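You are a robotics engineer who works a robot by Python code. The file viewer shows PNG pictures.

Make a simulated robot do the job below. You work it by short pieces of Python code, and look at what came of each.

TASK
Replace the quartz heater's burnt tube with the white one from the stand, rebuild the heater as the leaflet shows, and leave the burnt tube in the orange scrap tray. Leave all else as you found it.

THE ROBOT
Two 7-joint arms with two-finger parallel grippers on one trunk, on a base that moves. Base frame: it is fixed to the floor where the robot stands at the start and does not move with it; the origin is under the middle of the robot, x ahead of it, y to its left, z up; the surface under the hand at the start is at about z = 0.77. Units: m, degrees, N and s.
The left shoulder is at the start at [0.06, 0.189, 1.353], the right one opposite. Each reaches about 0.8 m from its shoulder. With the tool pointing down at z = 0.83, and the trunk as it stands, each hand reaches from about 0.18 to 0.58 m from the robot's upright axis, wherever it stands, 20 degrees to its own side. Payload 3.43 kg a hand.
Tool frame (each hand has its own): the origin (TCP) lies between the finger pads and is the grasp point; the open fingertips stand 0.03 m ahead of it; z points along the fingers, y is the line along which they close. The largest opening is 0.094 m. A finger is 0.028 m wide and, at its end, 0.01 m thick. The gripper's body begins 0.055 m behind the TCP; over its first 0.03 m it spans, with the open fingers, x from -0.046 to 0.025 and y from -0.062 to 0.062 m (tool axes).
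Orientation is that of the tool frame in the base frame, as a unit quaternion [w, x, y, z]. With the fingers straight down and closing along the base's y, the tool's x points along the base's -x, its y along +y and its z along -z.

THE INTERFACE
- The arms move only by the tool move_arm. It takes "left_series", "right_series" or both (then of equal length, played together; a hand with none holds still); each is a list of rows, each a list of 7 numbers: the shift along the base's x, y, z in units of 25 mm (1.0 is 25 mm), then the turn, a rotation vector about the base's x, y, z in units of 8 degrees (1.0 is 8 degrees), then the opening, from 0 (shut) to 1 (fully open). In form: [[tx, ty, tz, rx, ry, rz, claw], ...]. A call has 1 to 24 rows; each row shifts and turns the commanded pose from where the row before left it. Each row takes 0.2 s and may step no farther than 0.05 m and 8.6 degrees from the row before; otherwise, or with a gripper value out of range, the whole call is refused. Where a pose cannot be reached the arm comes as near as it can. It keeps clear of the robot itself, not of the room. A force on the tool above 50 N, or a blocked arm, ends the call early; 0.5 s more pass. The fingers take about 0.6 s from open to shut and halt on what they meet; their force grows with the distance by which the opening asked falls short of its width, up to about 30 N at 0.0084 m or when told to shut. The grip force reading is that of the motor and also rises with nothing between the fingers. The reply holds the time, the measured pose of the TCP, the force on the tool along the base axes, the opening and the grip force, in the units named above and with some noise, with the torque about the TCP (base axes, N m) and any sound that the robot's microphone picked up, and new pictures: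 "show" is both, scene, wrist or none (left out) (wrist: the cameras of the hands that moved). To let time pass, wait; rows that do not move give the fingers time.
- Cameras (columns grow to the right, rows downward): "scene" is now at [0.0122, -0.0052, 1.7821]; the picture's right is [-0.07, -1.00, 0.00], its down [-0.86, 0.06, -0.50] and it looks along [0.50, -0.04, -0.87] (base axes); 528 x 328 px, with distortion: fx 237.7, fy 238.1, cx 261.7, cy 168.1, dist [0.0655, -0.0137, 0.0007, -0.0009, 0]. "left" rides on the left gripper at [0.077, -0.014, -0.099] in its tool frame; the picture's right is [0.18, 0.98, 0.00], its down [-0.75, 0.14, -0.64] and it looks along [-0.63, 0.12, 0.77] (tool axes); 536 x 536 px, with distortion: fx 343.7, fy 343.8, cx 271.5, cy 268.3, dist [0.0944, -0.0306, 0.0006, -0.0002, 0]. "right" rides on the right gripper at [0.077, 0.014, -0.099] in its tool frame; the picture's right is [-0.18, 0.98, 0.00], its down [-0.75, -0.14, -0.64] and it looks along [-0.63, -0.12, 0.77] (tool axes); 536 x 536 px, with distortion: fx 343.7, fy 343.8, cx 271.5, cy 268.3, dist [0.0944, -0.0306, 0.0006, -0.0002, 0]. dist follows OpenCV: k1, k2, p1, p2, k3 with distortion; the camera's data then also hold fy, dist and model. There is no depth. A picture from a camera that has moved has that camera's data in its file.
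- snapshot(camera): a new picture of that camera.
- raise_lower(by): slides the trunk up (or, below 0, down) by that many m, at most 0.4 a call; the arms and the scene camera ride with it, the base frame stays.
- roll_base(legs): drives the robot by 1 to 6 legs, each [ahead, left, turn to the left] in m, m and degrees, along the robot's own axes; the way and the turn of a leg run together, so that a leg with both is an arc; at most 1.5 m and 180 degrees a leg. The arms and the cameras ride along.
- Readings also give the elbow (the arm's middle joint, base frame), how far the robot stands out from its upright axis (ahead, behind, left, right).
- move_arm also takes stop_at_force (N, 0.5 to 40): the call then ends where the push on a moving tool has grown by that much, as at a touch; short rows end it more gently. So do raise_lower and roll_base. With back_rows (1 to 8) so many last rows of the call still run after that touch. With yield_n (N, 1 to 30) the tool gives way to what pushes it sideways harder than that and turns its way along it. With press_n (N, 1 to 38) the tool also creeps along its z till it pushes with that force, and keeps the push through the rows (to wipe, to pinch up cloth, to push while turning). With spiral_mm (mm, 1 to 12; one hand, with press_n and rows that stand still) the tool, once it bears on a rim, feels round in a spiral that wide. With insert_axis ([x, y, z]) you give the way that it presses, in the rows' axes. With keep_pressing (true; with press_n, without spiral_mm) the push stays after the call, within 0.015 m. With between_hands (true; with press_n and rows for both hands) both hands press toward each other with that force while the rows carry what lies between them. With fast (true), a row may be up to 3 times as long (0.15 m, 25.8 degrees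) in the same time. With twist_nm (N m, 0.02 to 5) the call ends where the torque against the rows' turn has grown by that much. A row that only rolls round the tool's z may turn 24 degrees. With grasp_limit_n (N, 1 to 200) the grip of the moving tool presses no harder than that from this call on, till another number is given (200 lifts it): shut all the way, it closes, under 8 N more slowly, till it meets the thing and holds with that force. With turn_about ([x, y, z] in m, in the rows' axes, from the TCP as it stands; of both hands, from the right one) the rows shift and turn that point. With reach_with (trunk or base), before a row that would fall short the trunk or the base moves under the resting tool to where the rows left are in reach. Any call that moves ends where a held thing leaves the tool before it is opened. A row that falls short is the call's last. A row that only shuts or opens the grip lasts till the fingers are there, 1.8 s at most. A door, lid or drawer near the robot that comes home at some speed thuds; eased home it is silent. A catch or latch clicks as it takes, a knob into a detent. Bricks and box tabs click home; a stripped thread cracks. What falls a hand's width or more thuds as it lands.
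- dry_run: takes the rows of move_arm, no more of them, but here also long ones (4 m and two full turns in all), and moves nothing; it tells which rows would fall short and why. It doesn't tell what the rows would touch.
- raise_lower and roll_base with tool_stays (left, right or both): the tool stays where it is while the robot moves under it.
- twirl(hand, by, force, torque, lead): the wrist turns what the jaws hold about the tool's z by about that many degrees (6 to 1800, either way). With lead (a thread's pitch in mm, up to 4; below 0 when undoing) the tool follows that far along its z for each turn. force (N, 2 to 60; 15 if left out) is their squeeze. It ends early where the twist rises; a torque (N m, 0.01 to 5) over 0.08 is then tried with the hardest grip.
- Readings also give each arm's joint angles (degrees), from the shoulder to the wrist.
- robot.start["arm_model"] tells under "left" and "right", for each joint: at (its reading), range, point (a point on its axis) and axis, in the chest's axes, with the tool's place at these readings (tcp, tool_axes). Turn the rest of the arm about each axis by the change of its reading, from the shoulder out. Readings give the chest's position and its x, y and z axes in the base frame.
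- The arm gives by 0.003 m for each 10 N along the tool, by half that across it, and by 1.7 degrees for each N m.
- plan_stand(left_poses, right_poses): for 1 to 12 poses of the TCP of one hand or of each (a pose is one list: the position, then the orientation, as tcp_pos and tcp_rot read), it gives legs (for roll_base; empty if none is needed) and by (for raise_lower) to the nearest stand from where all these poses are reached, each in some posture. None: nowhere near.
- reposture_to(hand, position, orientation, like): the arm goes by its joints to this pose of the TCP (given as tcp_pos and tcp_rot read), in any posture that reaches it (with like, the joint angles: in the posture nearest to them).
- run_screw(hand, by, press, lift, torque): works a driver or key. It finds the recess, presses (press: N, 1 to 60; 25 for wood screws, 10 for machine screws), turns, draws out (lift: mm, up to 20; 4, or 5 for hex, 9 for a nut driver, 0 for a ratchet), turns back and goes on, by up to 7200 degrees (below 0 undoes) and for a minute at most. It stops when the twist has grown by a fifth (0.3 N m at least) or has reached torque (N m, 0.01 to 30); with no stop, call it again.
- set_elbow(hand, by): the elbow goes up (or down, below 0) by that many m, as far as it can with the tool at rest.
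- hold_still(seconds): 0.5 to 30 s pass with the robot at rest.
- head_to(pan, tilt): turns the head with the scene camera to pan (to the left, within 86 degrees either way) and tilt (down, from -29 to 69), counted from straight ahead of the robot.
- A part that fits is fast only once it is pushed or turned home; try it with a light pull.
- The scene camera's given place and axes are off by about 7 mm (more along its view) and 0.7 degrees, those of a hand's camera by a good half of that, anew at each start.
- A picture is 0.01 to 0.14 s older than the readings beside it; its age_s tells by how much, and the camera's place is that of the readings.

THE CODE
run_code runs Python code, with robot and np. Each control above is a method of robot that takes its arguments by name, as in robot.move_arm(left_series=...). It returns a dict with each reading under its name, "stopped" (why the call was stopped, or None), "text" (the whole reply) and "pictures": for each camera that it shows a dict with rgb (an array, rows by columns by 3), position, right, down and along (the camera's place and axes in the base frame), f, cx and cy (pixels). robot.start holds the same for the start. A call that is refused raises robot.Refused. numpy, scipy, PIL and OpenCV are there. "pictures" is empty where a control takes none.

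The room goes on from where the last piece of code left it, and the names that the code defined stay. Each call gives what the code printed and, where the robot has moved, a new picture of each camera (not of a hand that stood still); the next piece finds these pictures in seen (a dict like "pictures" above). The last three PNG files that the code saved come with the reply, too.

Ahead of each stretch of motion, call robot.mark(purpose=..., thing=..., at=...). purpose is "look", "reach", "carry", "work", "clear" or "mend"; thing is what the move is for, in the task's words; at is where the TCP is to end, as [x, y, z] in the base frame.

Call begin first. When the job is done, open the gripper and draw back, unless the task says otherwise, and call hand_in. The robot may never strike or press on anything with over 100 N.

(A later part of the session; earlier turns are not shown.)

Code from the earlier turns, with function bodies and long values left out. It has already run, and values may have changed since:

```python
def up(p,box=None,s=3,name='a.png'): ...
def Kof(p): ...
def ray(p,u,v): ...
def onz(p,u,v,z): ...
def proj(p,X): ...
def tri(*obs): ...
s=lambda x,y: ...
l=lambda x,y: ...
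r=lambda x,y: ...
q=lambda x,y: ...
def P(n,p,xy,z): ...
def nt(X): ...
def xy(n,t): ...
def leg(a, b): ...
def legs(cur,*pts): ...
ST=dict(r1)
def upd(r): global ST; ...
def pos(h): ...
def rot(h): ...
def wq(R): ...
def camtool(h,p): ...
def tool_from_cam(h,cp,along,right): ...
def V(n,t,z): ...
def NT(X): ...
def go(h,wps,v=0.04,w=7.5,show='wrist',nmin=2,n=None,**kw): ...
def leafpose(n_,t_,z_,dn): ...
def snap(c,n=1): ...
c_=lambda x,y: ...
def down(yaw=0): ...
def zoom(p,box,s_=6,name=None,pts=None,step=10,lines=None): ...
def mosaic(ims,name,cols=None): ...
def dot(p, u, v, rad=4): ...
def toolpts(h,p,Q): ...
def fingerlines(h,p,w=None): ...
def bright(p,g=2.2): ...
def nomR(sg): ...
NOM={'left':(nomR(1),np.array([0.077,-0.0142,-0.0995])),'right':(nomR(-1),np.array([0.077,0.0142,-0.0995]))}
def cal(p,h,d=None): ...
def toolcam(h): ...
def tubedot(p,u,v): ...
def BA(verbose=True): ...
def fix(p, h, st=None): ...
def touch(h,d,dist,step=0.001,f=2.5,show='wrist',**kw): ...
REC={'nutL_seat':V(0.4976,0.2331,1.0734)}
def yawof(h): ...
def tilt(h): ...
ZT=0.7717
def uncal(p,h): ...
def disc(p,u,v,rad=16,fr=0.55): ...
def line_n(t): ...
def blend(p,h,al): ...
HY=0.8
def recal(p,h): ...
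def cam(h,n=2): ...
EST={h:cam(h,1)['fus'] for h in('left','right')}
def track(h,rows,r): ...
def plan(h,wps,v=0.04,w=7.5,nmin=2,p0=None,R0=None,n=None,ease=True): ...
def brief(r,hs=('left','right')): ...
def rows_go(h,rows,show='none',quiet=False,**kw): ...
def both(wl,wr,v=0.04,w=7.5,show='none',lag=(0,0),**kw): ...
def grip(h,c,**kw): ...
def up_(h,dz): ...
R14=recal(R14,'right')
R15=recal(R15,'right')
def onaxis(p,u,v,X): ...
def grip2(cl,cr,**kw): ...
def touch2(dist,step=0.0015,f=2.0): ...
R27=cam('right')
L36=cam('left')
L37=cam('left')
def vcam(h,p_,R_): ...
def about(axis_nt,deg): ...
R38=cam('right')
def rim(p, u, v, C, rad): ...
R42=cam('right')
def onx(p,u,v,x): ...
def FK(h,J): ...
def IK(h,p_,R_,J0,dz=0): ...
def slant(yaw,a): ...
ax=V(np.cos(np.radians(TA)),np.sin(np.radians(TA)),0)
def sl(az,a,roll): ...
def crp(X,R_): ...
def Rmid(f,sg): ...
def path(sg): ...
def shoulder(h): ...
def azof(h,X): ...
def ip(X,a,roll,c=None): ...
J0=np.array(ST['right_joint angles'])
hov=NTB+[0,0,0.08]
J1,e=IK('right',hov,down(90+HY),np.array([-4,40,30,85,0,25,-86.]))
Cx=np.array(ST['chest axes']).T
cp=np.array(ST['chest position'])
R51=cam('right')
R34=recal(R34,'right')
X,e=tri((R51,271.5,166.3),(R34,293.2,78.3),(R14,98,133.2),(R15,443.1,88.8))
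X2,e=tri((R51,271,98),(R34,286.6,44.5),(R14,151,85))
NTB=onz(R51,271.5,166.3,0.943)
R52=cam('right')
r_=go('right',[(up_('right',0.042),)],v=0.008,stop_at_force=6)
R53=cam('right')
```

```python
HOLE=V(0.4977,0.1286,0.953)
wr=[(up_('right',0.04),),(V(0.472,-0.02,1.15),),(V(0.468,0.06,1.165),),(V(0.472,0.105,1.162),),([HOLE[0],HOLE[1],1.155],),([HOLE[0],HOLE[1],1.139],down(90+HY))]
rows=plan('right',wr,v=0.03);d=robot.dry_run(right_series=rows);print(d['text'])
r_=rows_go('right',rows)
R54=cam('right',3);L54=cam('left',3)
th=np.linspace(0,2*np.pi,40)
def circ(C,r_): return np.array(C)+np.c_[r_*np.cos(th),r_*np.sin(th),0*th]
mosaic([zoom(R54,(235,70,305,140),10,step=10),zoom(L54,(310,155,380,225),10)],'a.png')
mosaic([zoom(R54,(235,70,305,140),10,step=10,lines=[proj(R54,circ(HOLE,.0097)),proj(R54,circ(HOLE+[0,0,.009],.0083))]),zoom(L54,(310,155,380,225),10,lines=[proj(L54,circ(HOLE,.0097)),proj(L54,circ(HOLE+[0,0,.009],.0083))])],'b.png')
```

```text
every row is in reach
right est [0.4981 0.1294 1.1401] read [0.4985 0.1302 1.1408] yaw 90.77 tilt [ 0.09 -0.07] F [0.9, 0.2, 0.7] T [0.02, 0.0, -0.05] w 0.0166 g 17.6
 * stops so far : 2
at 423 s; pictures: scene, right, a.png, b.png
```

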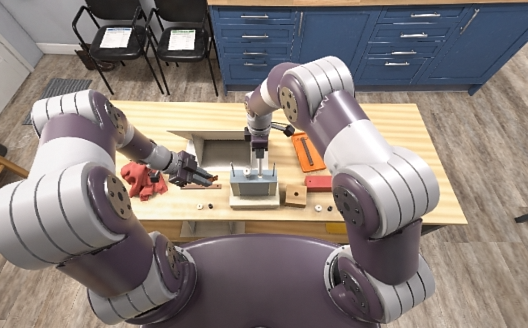

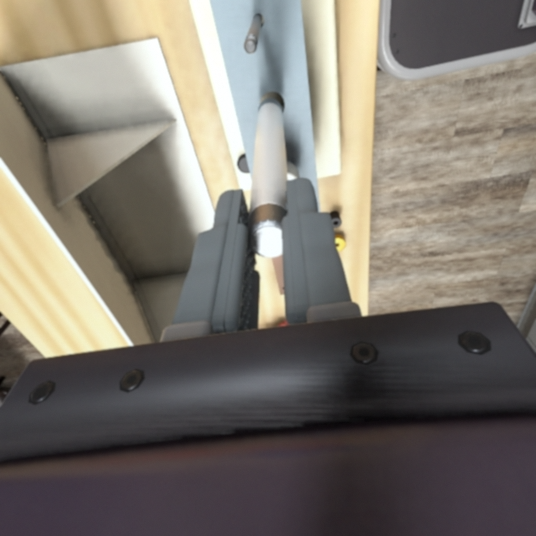

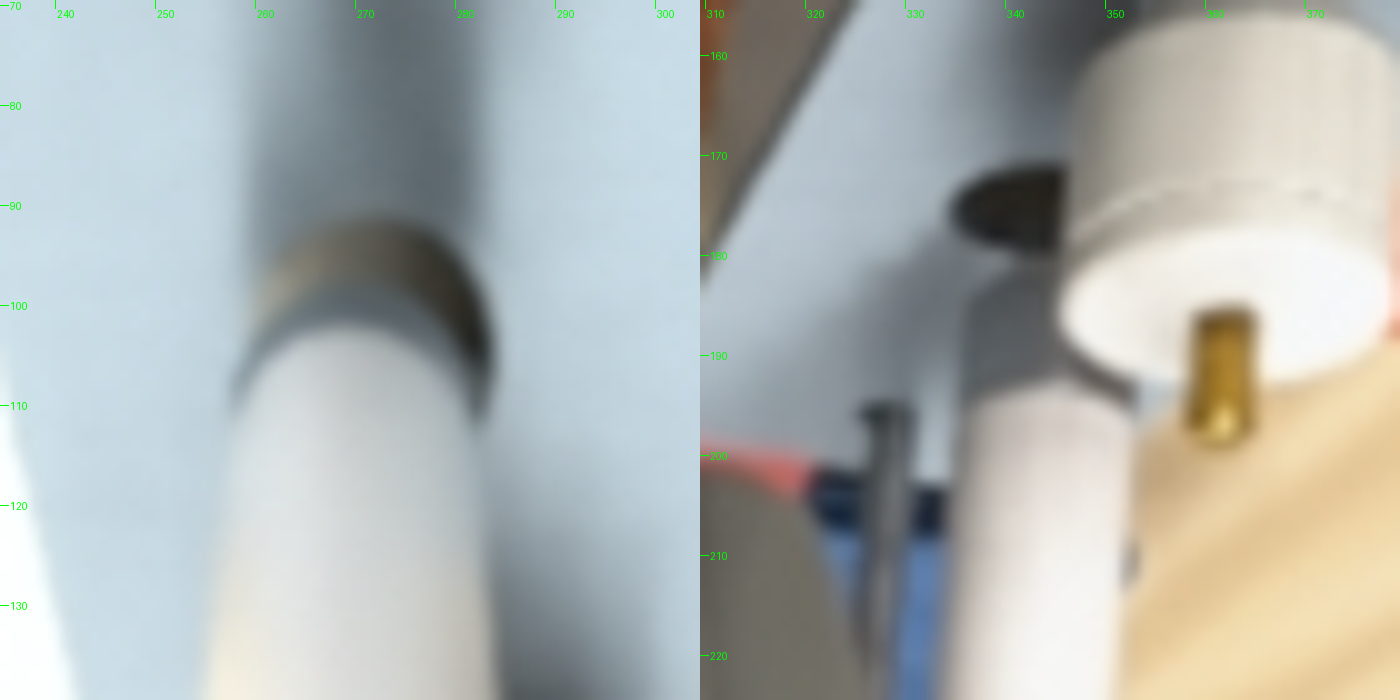

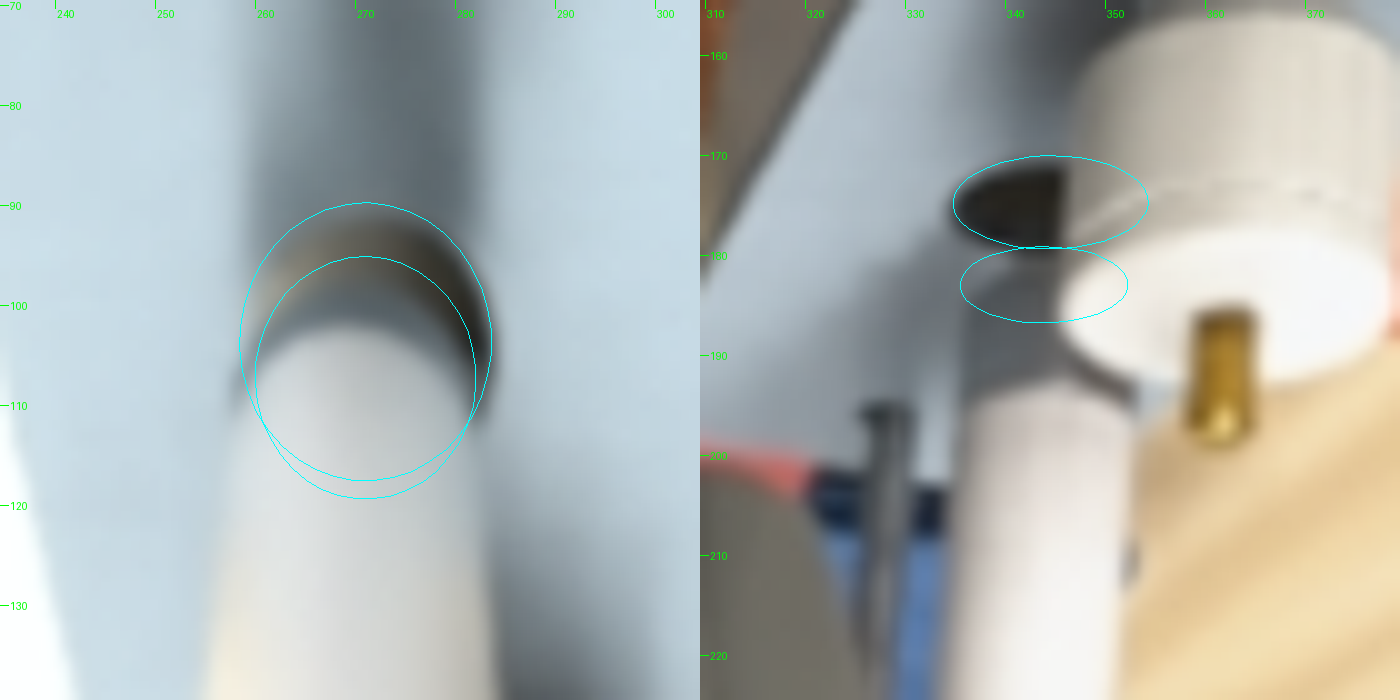

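```python
r_=go('right',[(EST['right']+V(-0.001,-0.0005,-0.005),),(EST['right']+V(-0.001,-0.0005,-0.018),)],v=0.0025,stop_at_force=3)
R55=cam('right',2);L55=cam('left',2)
if not r_['stopped']:
    r_=go('right',[([EST['right'][0],EST['right'][1],1.03],)],v=0.006,stop_at_force=3)
R56=cam('right',2);L56=cam('left',2)
mosaic([zoom(R55,(235,80,305,150),8,step=10),zoom(L55,(310,155,380,225),8),zoom(R56,(235,120,305,190),8,step=10),zoom(L56,(310,155,380,225),8)],'a.png',2)
```

```text
right est [0.4978 0.1289 1.1216] read [0.4983 0.1285 1.1214] yaw 90.77 tilt [ 0.09 -0.07] F [0.0, 0.2, -0.8] T [0.02, 0.0, 0.01] w 0.0166 g 18.0
 * stops so far : 2
right est [0.4975 0.1293 1.03  ] read [0.4965 0.1294 1.0293] yaw 90.77 tilt [ 0.09 -0.07] F [1.2, 0.1, -1.1] T [0.02, -0.01, -0.03] w 0.0166 g 17.9
 * stops so far : 2
at 429 s; pictures: scene, right, a.png
```

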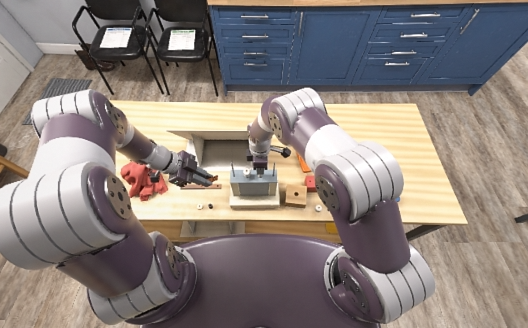

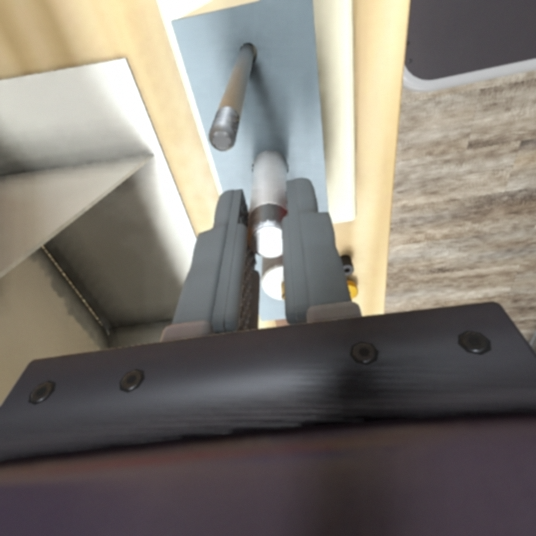

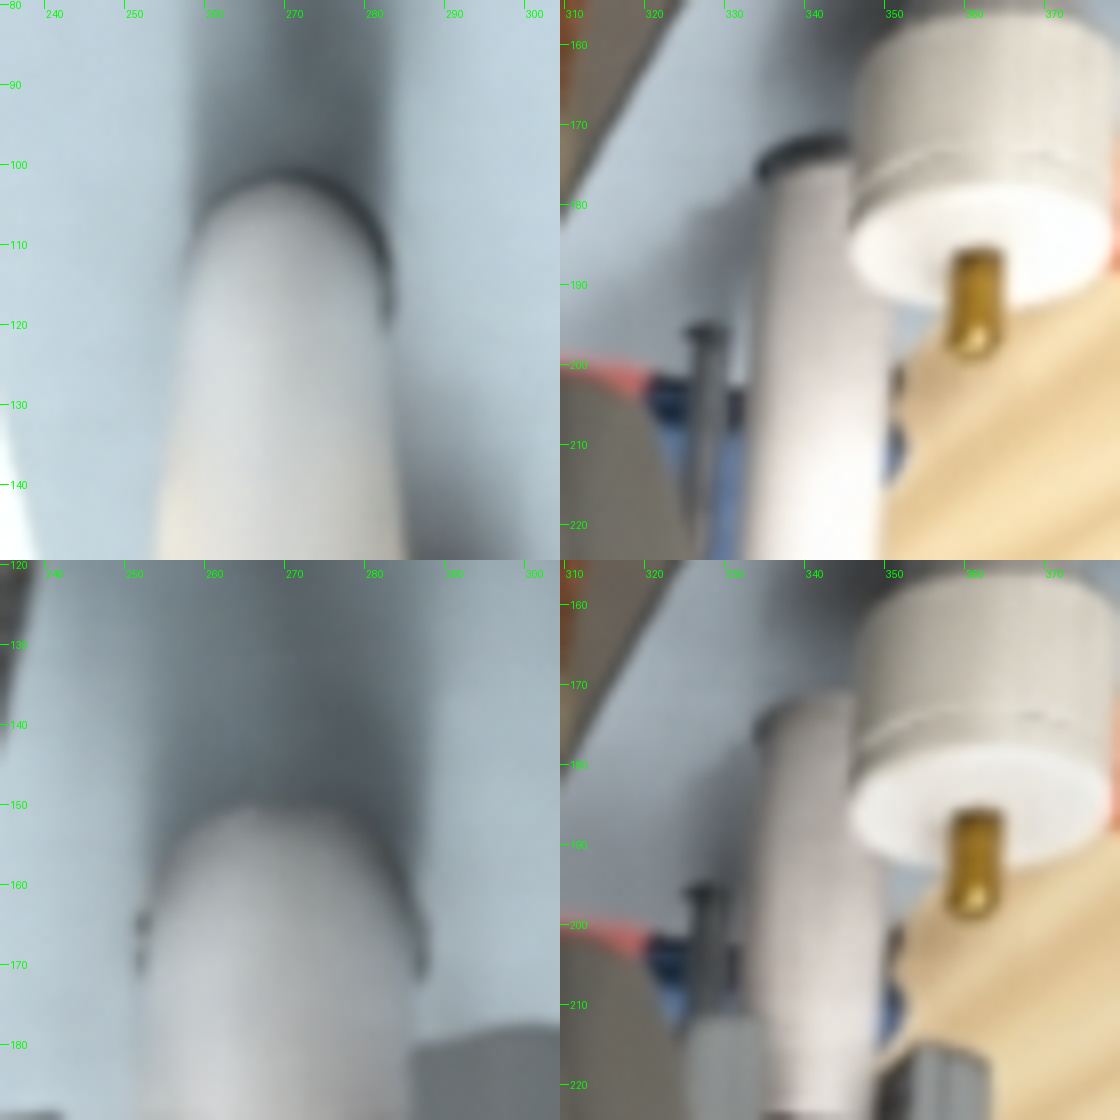

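```python
r_=touch('right',[0,0,-1],0.042,step=0.0018,f=3.0)
R57=cam('right',2);L57=cam('left',2)
mosaic([zoom(R57,(215,130,335,290),4,step=20),zoom(L57,(310,135,400,255),6)],'a.png',2)
```

```text
STOPPED stopped in row 24 (right hand): the force on the tool changed by as much as was asked; the commanded pose now lies on the row's line, as far along as the tool got
right est [0.4974 0.1295 0.9915] read [0.4973 0.1301 0.9911] yaw 90.77 tilt [0. 0.] F [-0.6, -0.3, -0.4] T [-0.04, 0.01, 0.02] w 0.0166 g 17.5
 * stops so far : 2
at 434 s; pictures: scene, right, a.png
```

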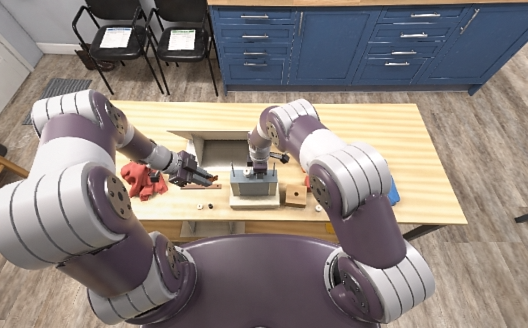

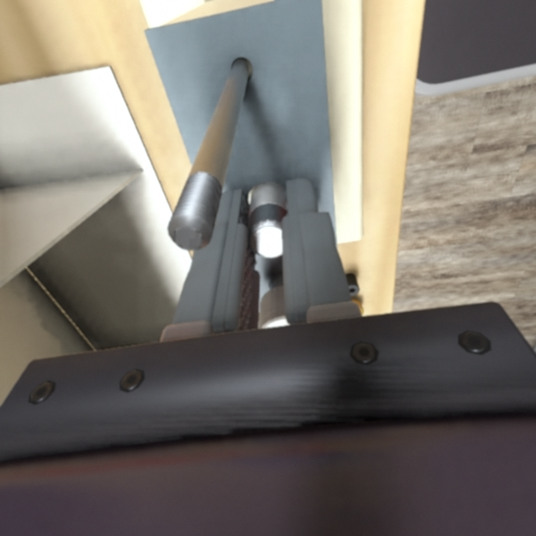

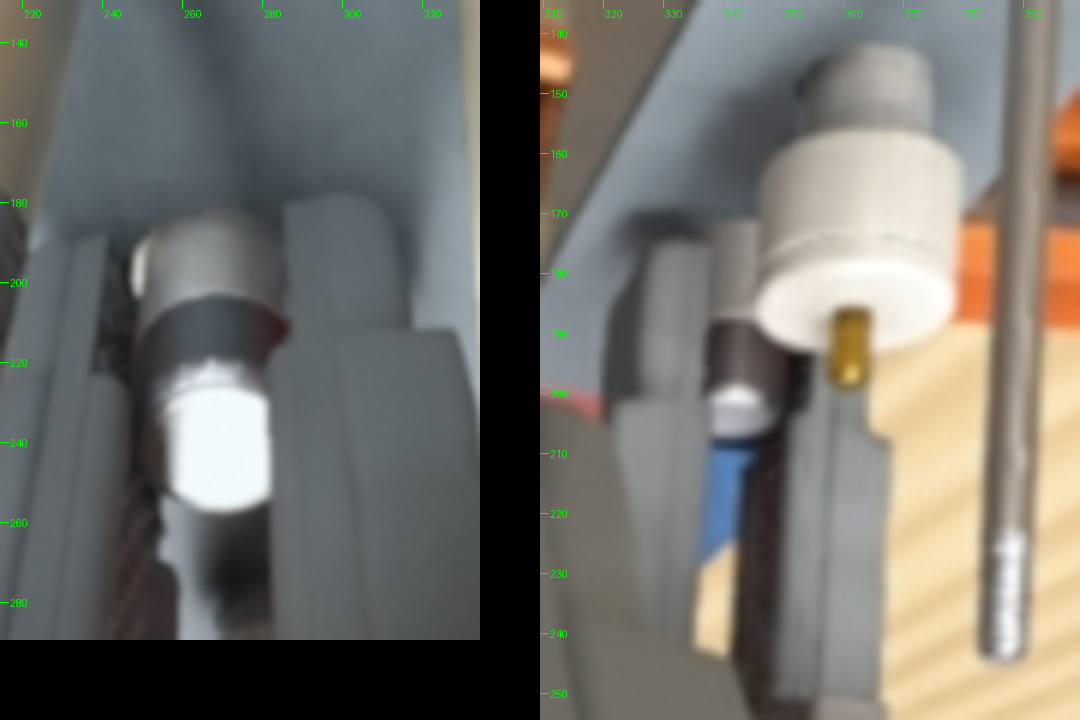

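```python
robot.mark(purpose='clear',thing='white tube',at=V(0.49,0.125,1.09).tolist())
r_=grip('right',0.36,quiet=True)
R58=cam('right');L58=cam('left')
ct=REC['cap_tab'][0].copy()
X=onz(R42,268.7,226.5,ZT+0.0195);print(NT(X),NT(ct))
robot.mark(purpose='reach',thing='cap',at=ct.tolist())
r_=go('right',[(up_('right',0.05),),(V(0.49,0.125,1.09),),(V(0.455,0.07,1.11),None,0.45),(V(0.43,-0.11,1.04),),(ct+[0,0,0.13],),(ct+[0,0,0.03],down(90+HY),0.45)])
R59=cam('right');L59=cam('left')
mosaic([zoom(R58,(215,150,335,290),4,step=20),zoom(L59,(310,135,400,255),5),zoom(R59,(215,130,335,270),4,step=20,lines=[proj(R59,circ([X[0],X[1],ZT+0.0195],.0137))])],'a.png')
```

```text
[ 0.4241 -0.1325  0.7912] [ 0.4251 -0.1297  0.807 ]
right est [ 0.4252 -0.1302  0.8361] read [ 0.4257 -0.1315  0.8353] yaw 90.86 tilt [-0.09  0.07] F [1.0, 0.2, -0.5] T [-0.03, 0.0, 0.03] w 0.0425 g 0.0
 * stops so far : 2
at 439 s; pictures: scene, right, a.png
```

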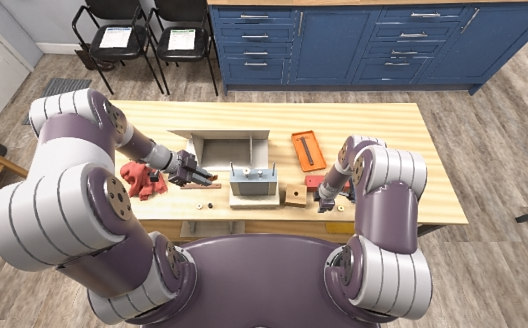

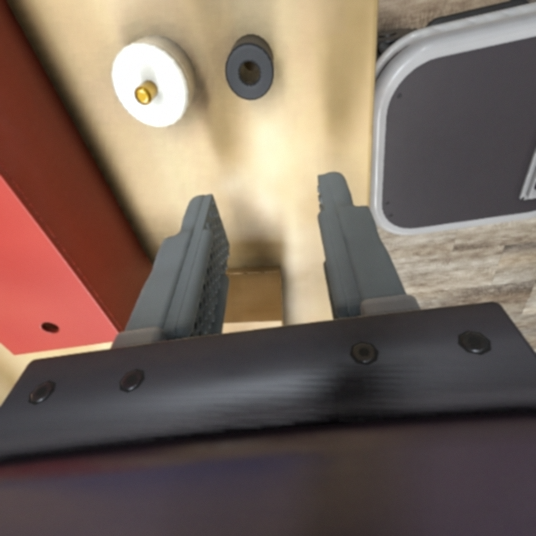

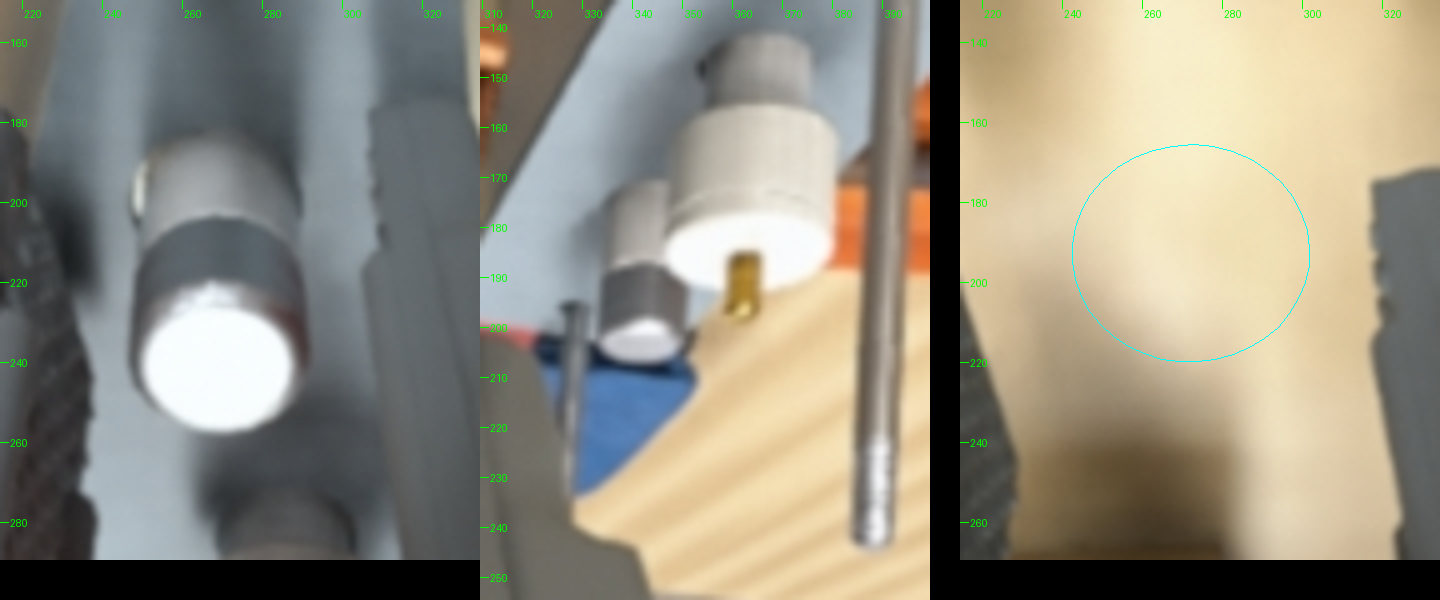

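```python
print(r_['text'])
R60=cam('right',2);S60=snap('scene',2)
zoom(R60,(90,10,300,150),6,'a.png',step=20);up(S60,(280,160,380,230),10,'b.png')
print('cap',NT(onz(R60,150,85,ZT+0.0195)),'pin',NT(onz(R60,143,96,ZT+0.03)),'spacer',NT(onz(R60,249,73,ZT+0.0215)),NT(REC['spR_tab'][0]))
```

```text
clock: 438.7
left_tcp_pos: [0.459, 0.2371, 1.0999]
left_tcp_rot: [0.21, 0.723, 0.609, -0.249]
left_ft_force: [0.4, -0.9, -0.8]
left_wrist_torque: [0.02, -0.01, 0.04]
left_gripper_width: 0.0152
left_grasp_force: 14.4
left_joint angles: [21.8, 17.5, 70.0, 71.4, 49.4, 49.0, -154.0]
left_elbow: [0.3518, 0.3356, 1.5023]
right_tcp_pos: [0.396, -0.2041, 0.8353]
right_tcp_rot: [0.0, -0.648, 0.762, 0.001]
right_ft_force: [1.0, 0.2, -0.5]
right_wrist_torque: [-0.03, 0.0, 0.03]
right_gripper_width: 0.0425
right_grasp_force: 0.0
right_joint angles: [11.8, 75.4, 45.9, 52.4, 0.4, 6.2, -103.1]
right_elbow: [0.3347, -0.1798, 1.3081]
right joints allow a turn about the tool's z of: [360.0, -70.0]
trunk travel left (down, up): [-0.946, 0.044]
robot x, y, heading: [0.0572, 0.1199, -10.3]
stands out: [0.439, 0.242, 0.373, 0.362]
chest position: [0.0583, 0.1183, 1.3777]
chest axes: [[0.9844, -0.1757, -0.0018], [0.1757, 0.9844, 0.0001], [0.0017, -0.0004, 1.0]]
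head pan, tilt: [0.0, 60.1]
stops so far: 2
cap [ 0.4611 -0.1835  0.7912] pin [ 0.4613 -0.1824  0.8017] spacer [ 0.4242 -0.1819  0.7932] [ 0.4238 -0.1799  0.8051]
at 439 s; pictures: a.png, b.png
```

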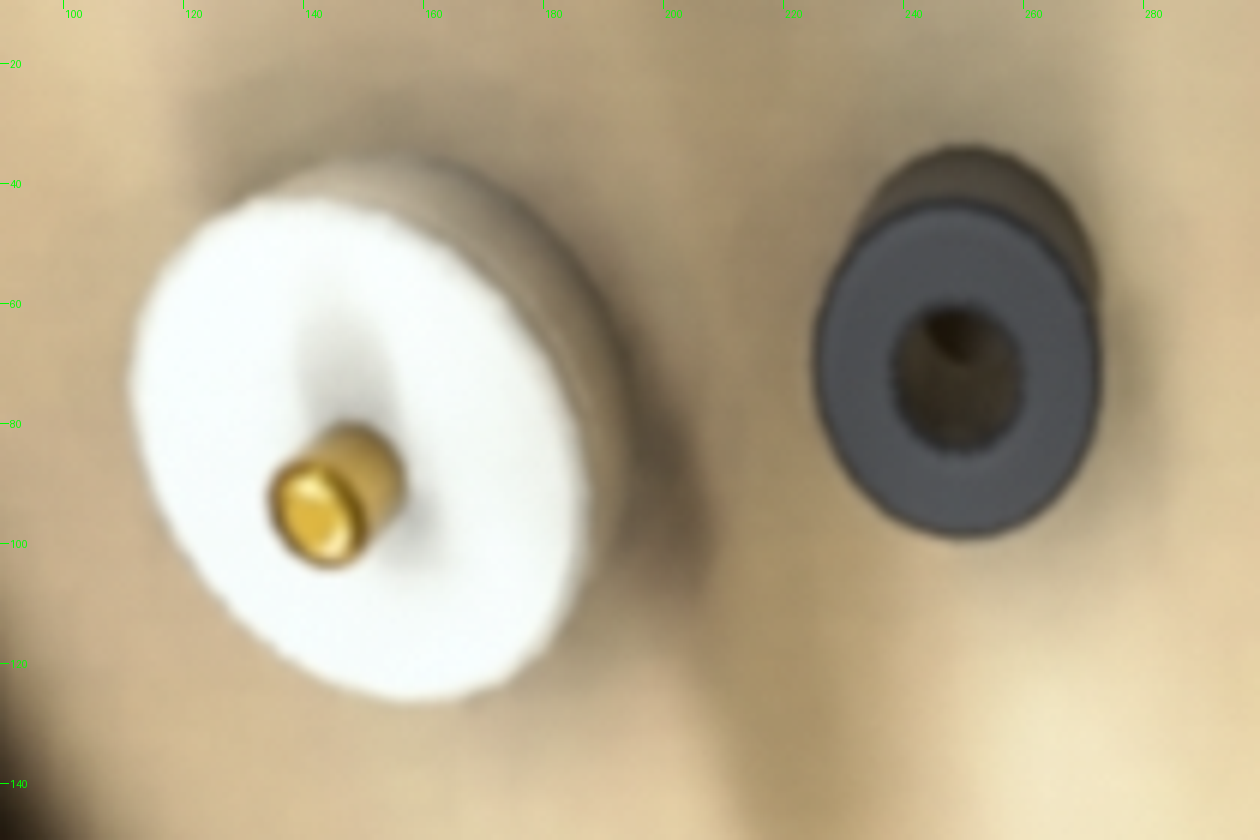

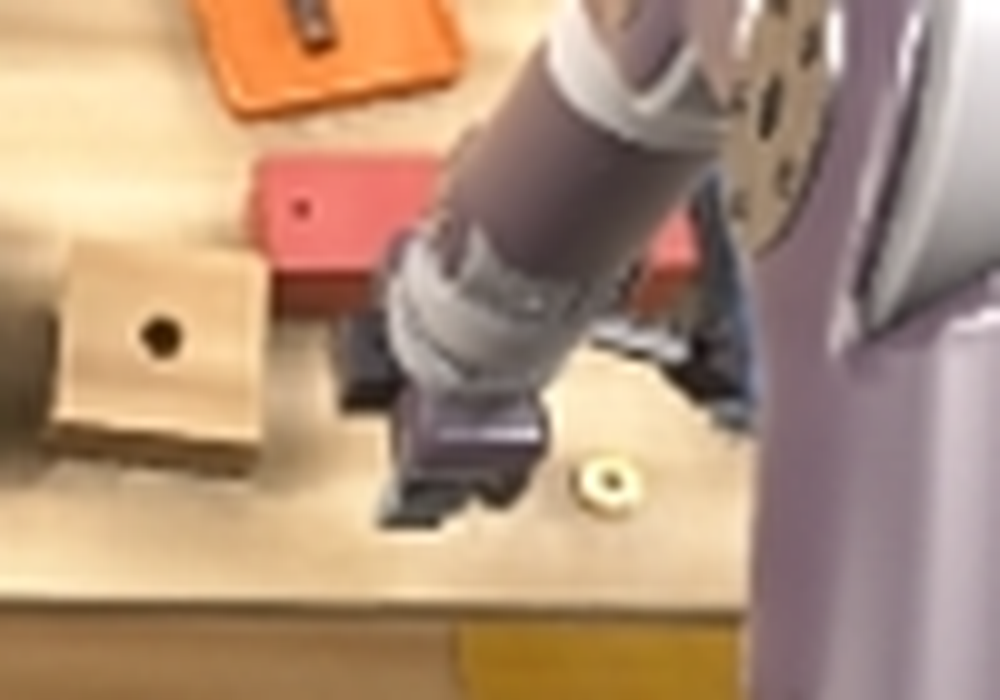

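```python
print(np.abs(R59['rgb'][30:135,105:200].astype(int)-R60['rgb'][30:135,105:200]).mean())
R27=recal(R27,'right')
print('spacer then',NT(onz(R27,268.5,229.8,ZT+0.0215)),'then2',NT(onz(R42,241.5,89,ZT+0.0215)),'now',NT(onz(R60,249,72.5,ZT+0.0215)))
print('cover hole now',NT(onz(R60,49.5,327,ZT+0.056)),'before',NT(onz(R51,171,14.5,ZT+0.056)))
C2=onz(R60,149.8,86.5,ZT+0.0195);print(NT(C2))
robot.mark(purpose='mend',thing='cap',at=[C2[0],C2[1],0.808])
r_=go('right',[(up_('right',0.025),down(80)),([C2[0],C2[1],0.875],down(15),0.45),([C2[0],C2[1],0.855],down(5),0.45)],v=0.02)
R61=cam('right');zoom(R61,(190,90,350,250),6,'a.png',lines=[proj(R61,circ(C2,.0137))])
print(ST['right_joint angles'],ST['chest position'])
```

```text
4.594118629908103
spacer then [ 0.4231 -0.1832  0.7932] then2 [ 0.4234 -0.182   0.7932] now [ 0.4241 -0.182   0.7932]
cover hole now [ 0.5324 -0.102   0.8277] before [ 0.5364 -0.0969  0.8277]
[ 0.4614 -0.183   0.7912]
right est [ 0.4618 -0.1837  0.8549] read [ 0.4622 -0.1842  0.8542] yaw 4.94 tilt [-0.18 -0.37] F [0.0, 0.3, 0.0] T [0.0, -0.02, 0.01] w 0.0425 g 0.0
 * stops so far : 2
[18.4, 76.6, 39.6, 48.8, -1.0, 14.9, -22.4] [0.0583, 0.1183, 1.3777]
at 442 s; pictures: scene, right, a.png
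```

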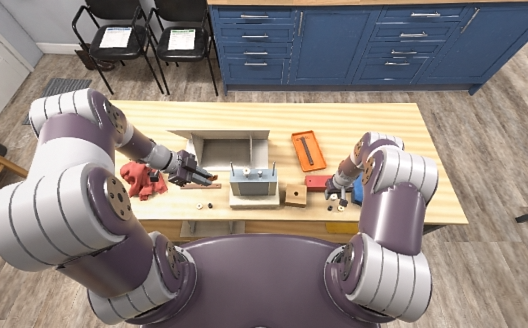

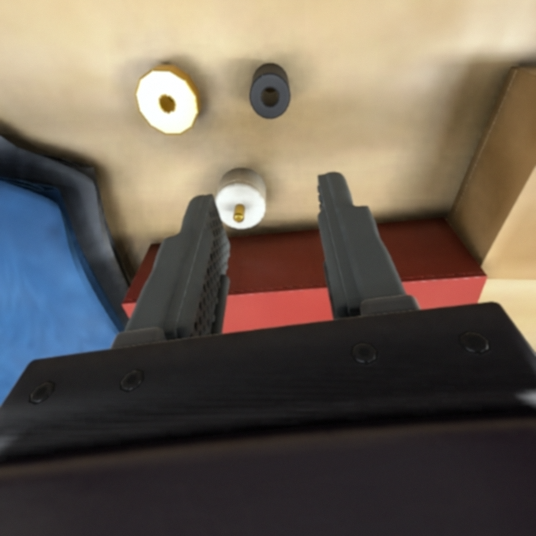

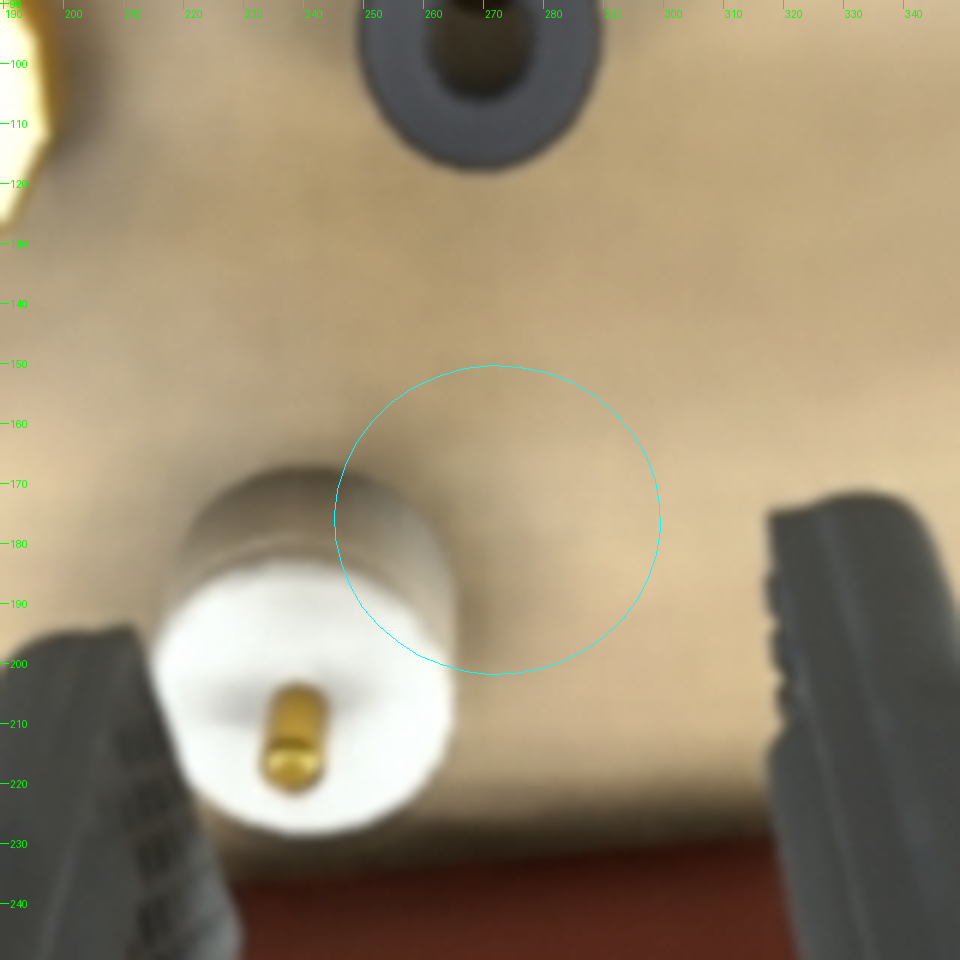

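```python
def pin(p,guess,rad=40):
    a=p['rgb'].astype(float); Y,X=np.mgrid[:536,:536]
    m=((X-guess[0])**2+(Y-guess[1])**2<rad**2)&(a[...,0]-a[...,2]>75)&(a[...,2]<0.5*a[...,0])&(a[...,1]>0.62*a[...,0])
    return X[m].mean(),Y[m].mean(),m.sum()
ims=[];g=(239,212)
for i in range(4):
    if i: r_=upd(robot.hold_still(seconds=0.5))
    p=cam('right',1);u=pin(p,g,25);g=u[:2];print(ST['clock'],u,NT(onz(p,*g,ZT+0.026)));ims.append(zoom(p,(190,150,290,250),4,step=20))
mosaic(ims,'a.png',2)
```

```text
441.9 (np.float64(238.72448979591837), np.float64(212.53061224489795), np.int64(98)) [ 0.476  -0.2021  0.7977]
442.4 (np.float64(238.59183673469389), np.float64(212.23469387755102), np.int64(98)) [ 0.476  -0.2021  0.7977]
442.9 (np.float64(238.56701030927834), np.float64(212.16494845360825), np.int64(97)) [ 0.476  -0.2021  0.7977]
443.4 (np.float64(238.5612244897959), np.float64(212.5612244897959), np.int64(98)) [ 0.4762 -0.2021  0.7977]
at 443 s; pictures: scene, a.png
```

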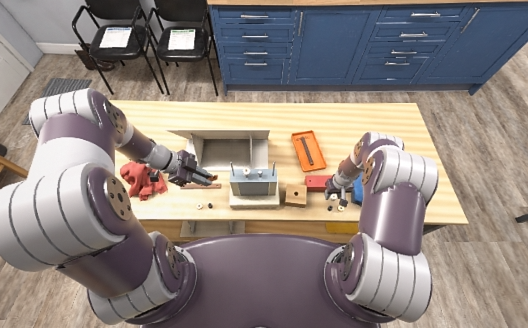

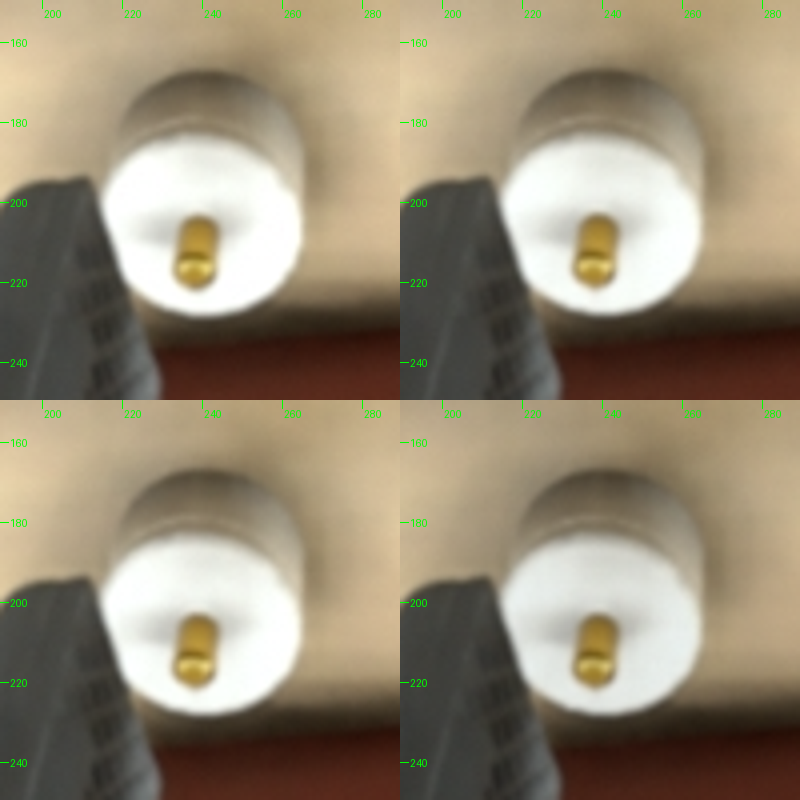

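```python
R62=cam('right',2)
C2=onz(R62,239.7,205.6,ZT+0.0195);print(NT(C2),NT(onz(R62,238.3,216.3,ZT+0.0303)))
robot.mark(purpose='reach',thing='cap',at=[C2[0],C2[1],0.8075])
r_=go('right',[([C2[0],C2[1],0.845],down(3),0.45),([C2[0],C2[1],0.8078],down(3),0.43)],v=0.012)
R63=cam('right');R42=recal(R42,'right')
mosaic([zoom(R63,(205,150,335,280),5,lines=[proj(R63,circ(C2,.0137))]),zoom(R42,(205,150,335,280),5)],'a.png')
```

```text
[ 0.4758 -0.2019  0.7912] [ 0.4759 -0.2019  0.802 ]
right est [ 0.4756 -0.2018  0.8077] read [ 0.475  -0.2019  0.8072] yaw 3.10 tilt [-0.01  0.11] F [0.6, -0.6, -0.1] T [-0.05, 0.03, -0.05] w 0.0406 g 0.0
 * stops so far : 2
at 445 s; pictures: scene, right, a.png
```

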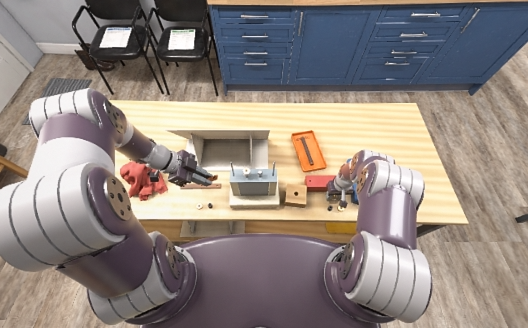

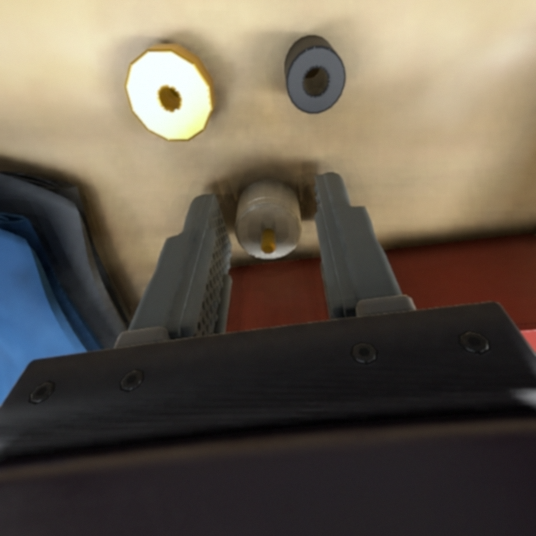

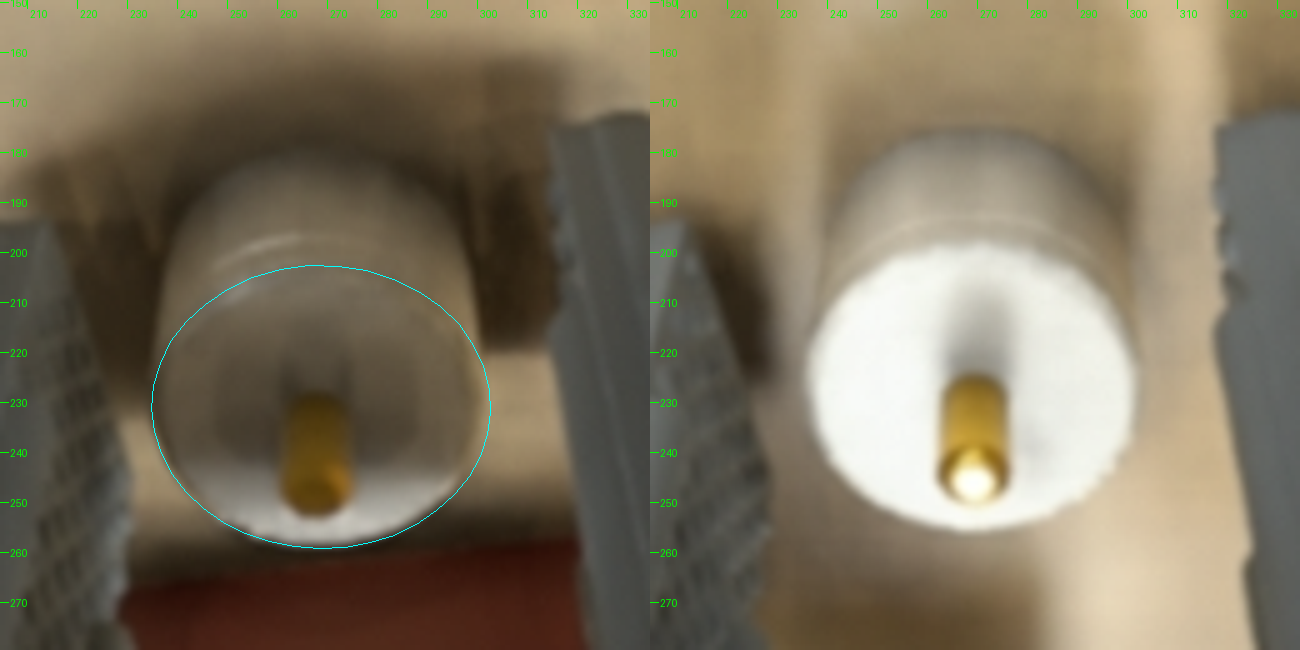

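```python
TT=onz(R58,268.8,240.3,0.983);print('tube top',NT(TT),NT(onz(L59,341.8,202.6,0.983)))
r_=grip('right',0.0,grasp_limit_n=15)
R64=cam('right');capoff=EST['right'][2]-ZT
robot.mark(purpose='carry',thing='cap',at=[TT[0],TT[1],0.970+capoff])
r_=go('right',[(up_('right',0.03),),(V(0.465,-0.19,0.94),down(15)),(V(0.455,-0.08,1.07),down(55)),(V(0.46,0.08,1.115),down(88)),(V(0.495,0.127,1.09),down(90+HY)),([TT[0],TT[1],1.06],)],v=0.035)
r_=go('right',[([TT[0],TT[1],0.989+capoff],down(90+HY))],v=0.012)
R65=cam('right');L65=cam('left')
mosaic([zoom(R65,(215,140,335,280),5,lines=[proj(R65,circ([TT[0],TT[1],0.989+0.0195],.0137)),proj(R65,circ([TT[0],TT[1],0.953],.0094))]),zoom(L65,(310,155,390,255),7,lines=[proj(L65,circ([TT[0],TT[1],0.989],.0137)),proj(L65,circ(TT,.0083))])],'a.png')
```

```text
tube top [0.4974 0.1285 0.983 ] [0.496 0.128 0.983]
right est [ 0.4753 -0.2017  0.8075] read [ 0.4748 -0.2018  0.8072] yaw 2.99 tilt [-0.24  0.09] F [0.05, 0.01, 0.05] T [0.02, 0.0, -0.02] w 0.0275 g 14.9
 * stops so far : 2
right est [0.4965 0.1296 1.0607] read [0.4954 0.1305 1.0611] yaw 90.53 tilt [-0.13  0.56] F [0.6, 0.3, -0.1] T [-0.01, 0.03, -0.02] w 0.0274 g 14.9
 * stops so far : 2
right est [0.4979 0.1281 1.0252] read [0.4981 0.127  1.0258] yaw 91.18 tilt [-0.23 -0.1 ] F [-0.3, 0.9, -0.3] T [-0.03, 0.01, 0.02] w 0.0274 g 14.7
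 * stops so far : 2
at 452 s; pictures: scene, right, a.png
```

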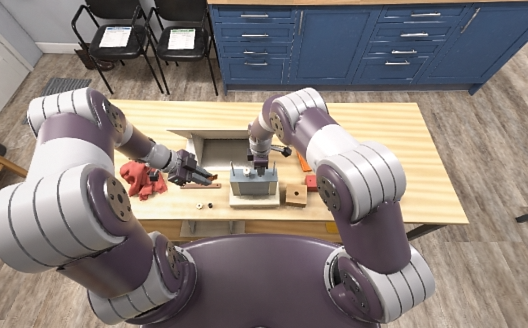

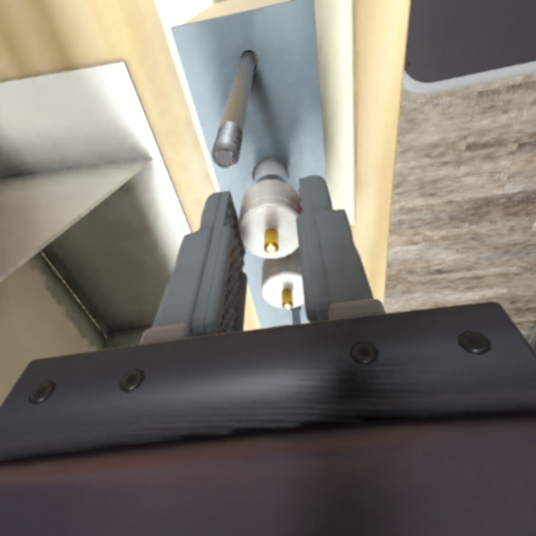

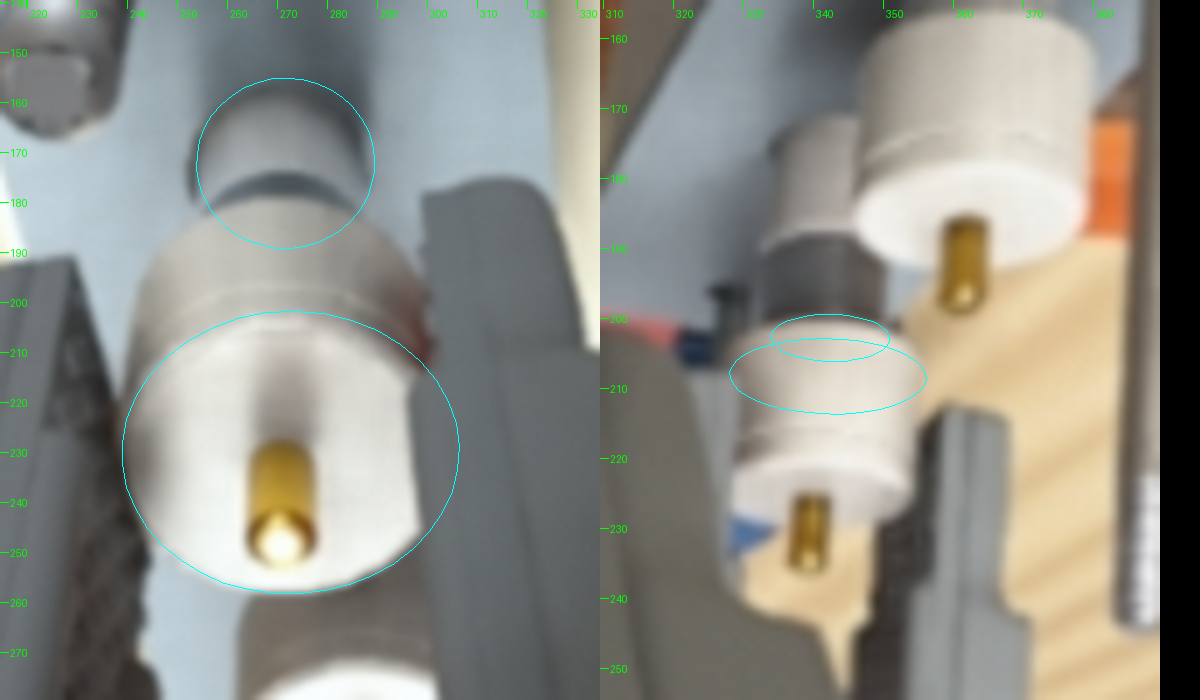

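```python
r_=go('right',[(EST['right']+V(-0.0006,0.0002,-0.003),),(EST['right']+V(-0.0006,0.0002,-0.0245),)],v=0.0016,stop_at_force=3)
print(EST['right'][2]-capoff)
R66=cam('right');L66=cam('left')
mosaic([zoom(R66,(215,140,335,280),5),zoom(L66,(310,155,390,255),7)],'a.png')
```

```text
STOPPED stopped in row 14 (right hand): the force on the tool changed by as much as was asked; the commanded pose now lies on the row's line, as far along as the tool got
right est [0.4977 0.1277 1.0067] read [0.4979 0.1265 1.0064] yaw 91.18 tilt [-0.07 -0.09] F [-0.3, -0.2, 0.5] T [-0.01, 0.04, 0.02] w 0.0274 g 14.5
 * stops so far : 2
0.9708283770634203
at 455 s; pictures: scene, right, a.png
```

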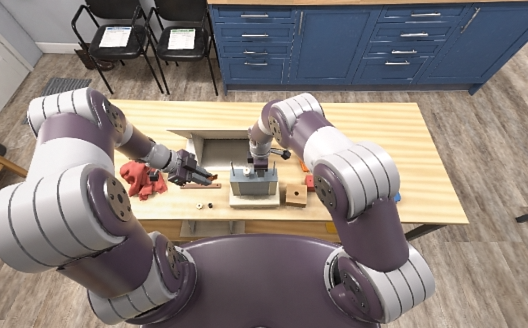

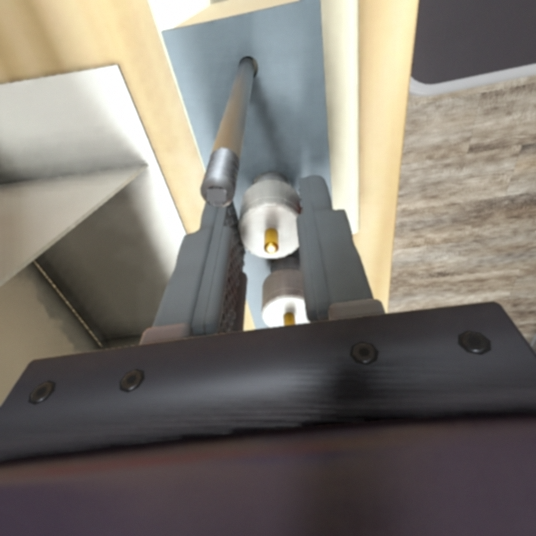

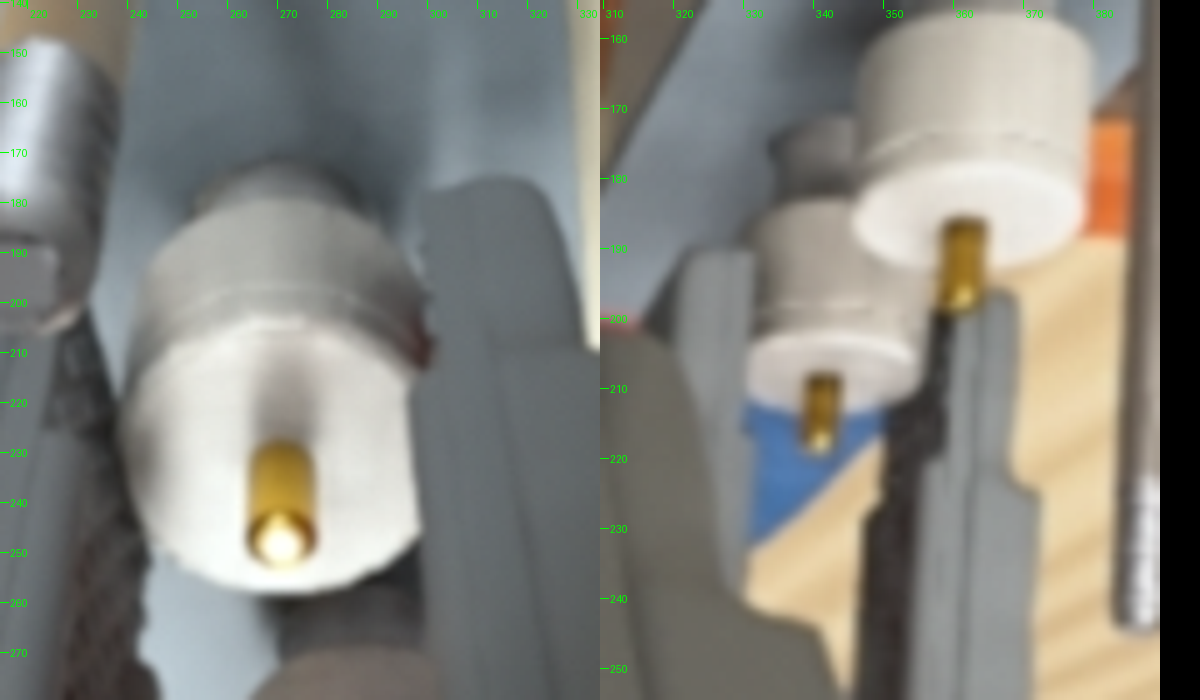

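```python
robot.mark(purpose='clear',thing='cap',at=V(0.4977,0.128,1.05).tolist())
r_=grip('right',0.44,quiet=True)
r_=go('right',[(up_('right',0.045),)],v=0.02)
R67=cam('right');L67=cam('left')
R38=recal(R38,'right')
mosaic([zoom(R67,(235,140,325,290),6),zoom(R38,(235,140,325,290),6),zoom(L67,(320,150,390,230),8)],'a.png')
L36=recal(L36,'left');L37=recal(L37,'left')
Lnow=cam('left');print(np.abs(L37['rgb'][150:190,270:305].astype(int)-Lnow['rgb'][150:190,270:305]).mean())
mosaic([zoom(L37,(255,125,325,200),8),zoom(Lnow,(255,125,325,200),8)],'b.png')
```

```text
right est [0.4978 0.1277 1.0513] read [0.4971 0.1283 1.0511] yaw 91.18 tilt [-0.23 -0.1 ] F [-0.1, 0.1, 0.1] T [-0.03, -0.04, -0.01] w 0.0415 g 0.1
 * stops so far : 2
39.610238095238095
at 457 s; pictures: scene, right, a.png, b.png
```

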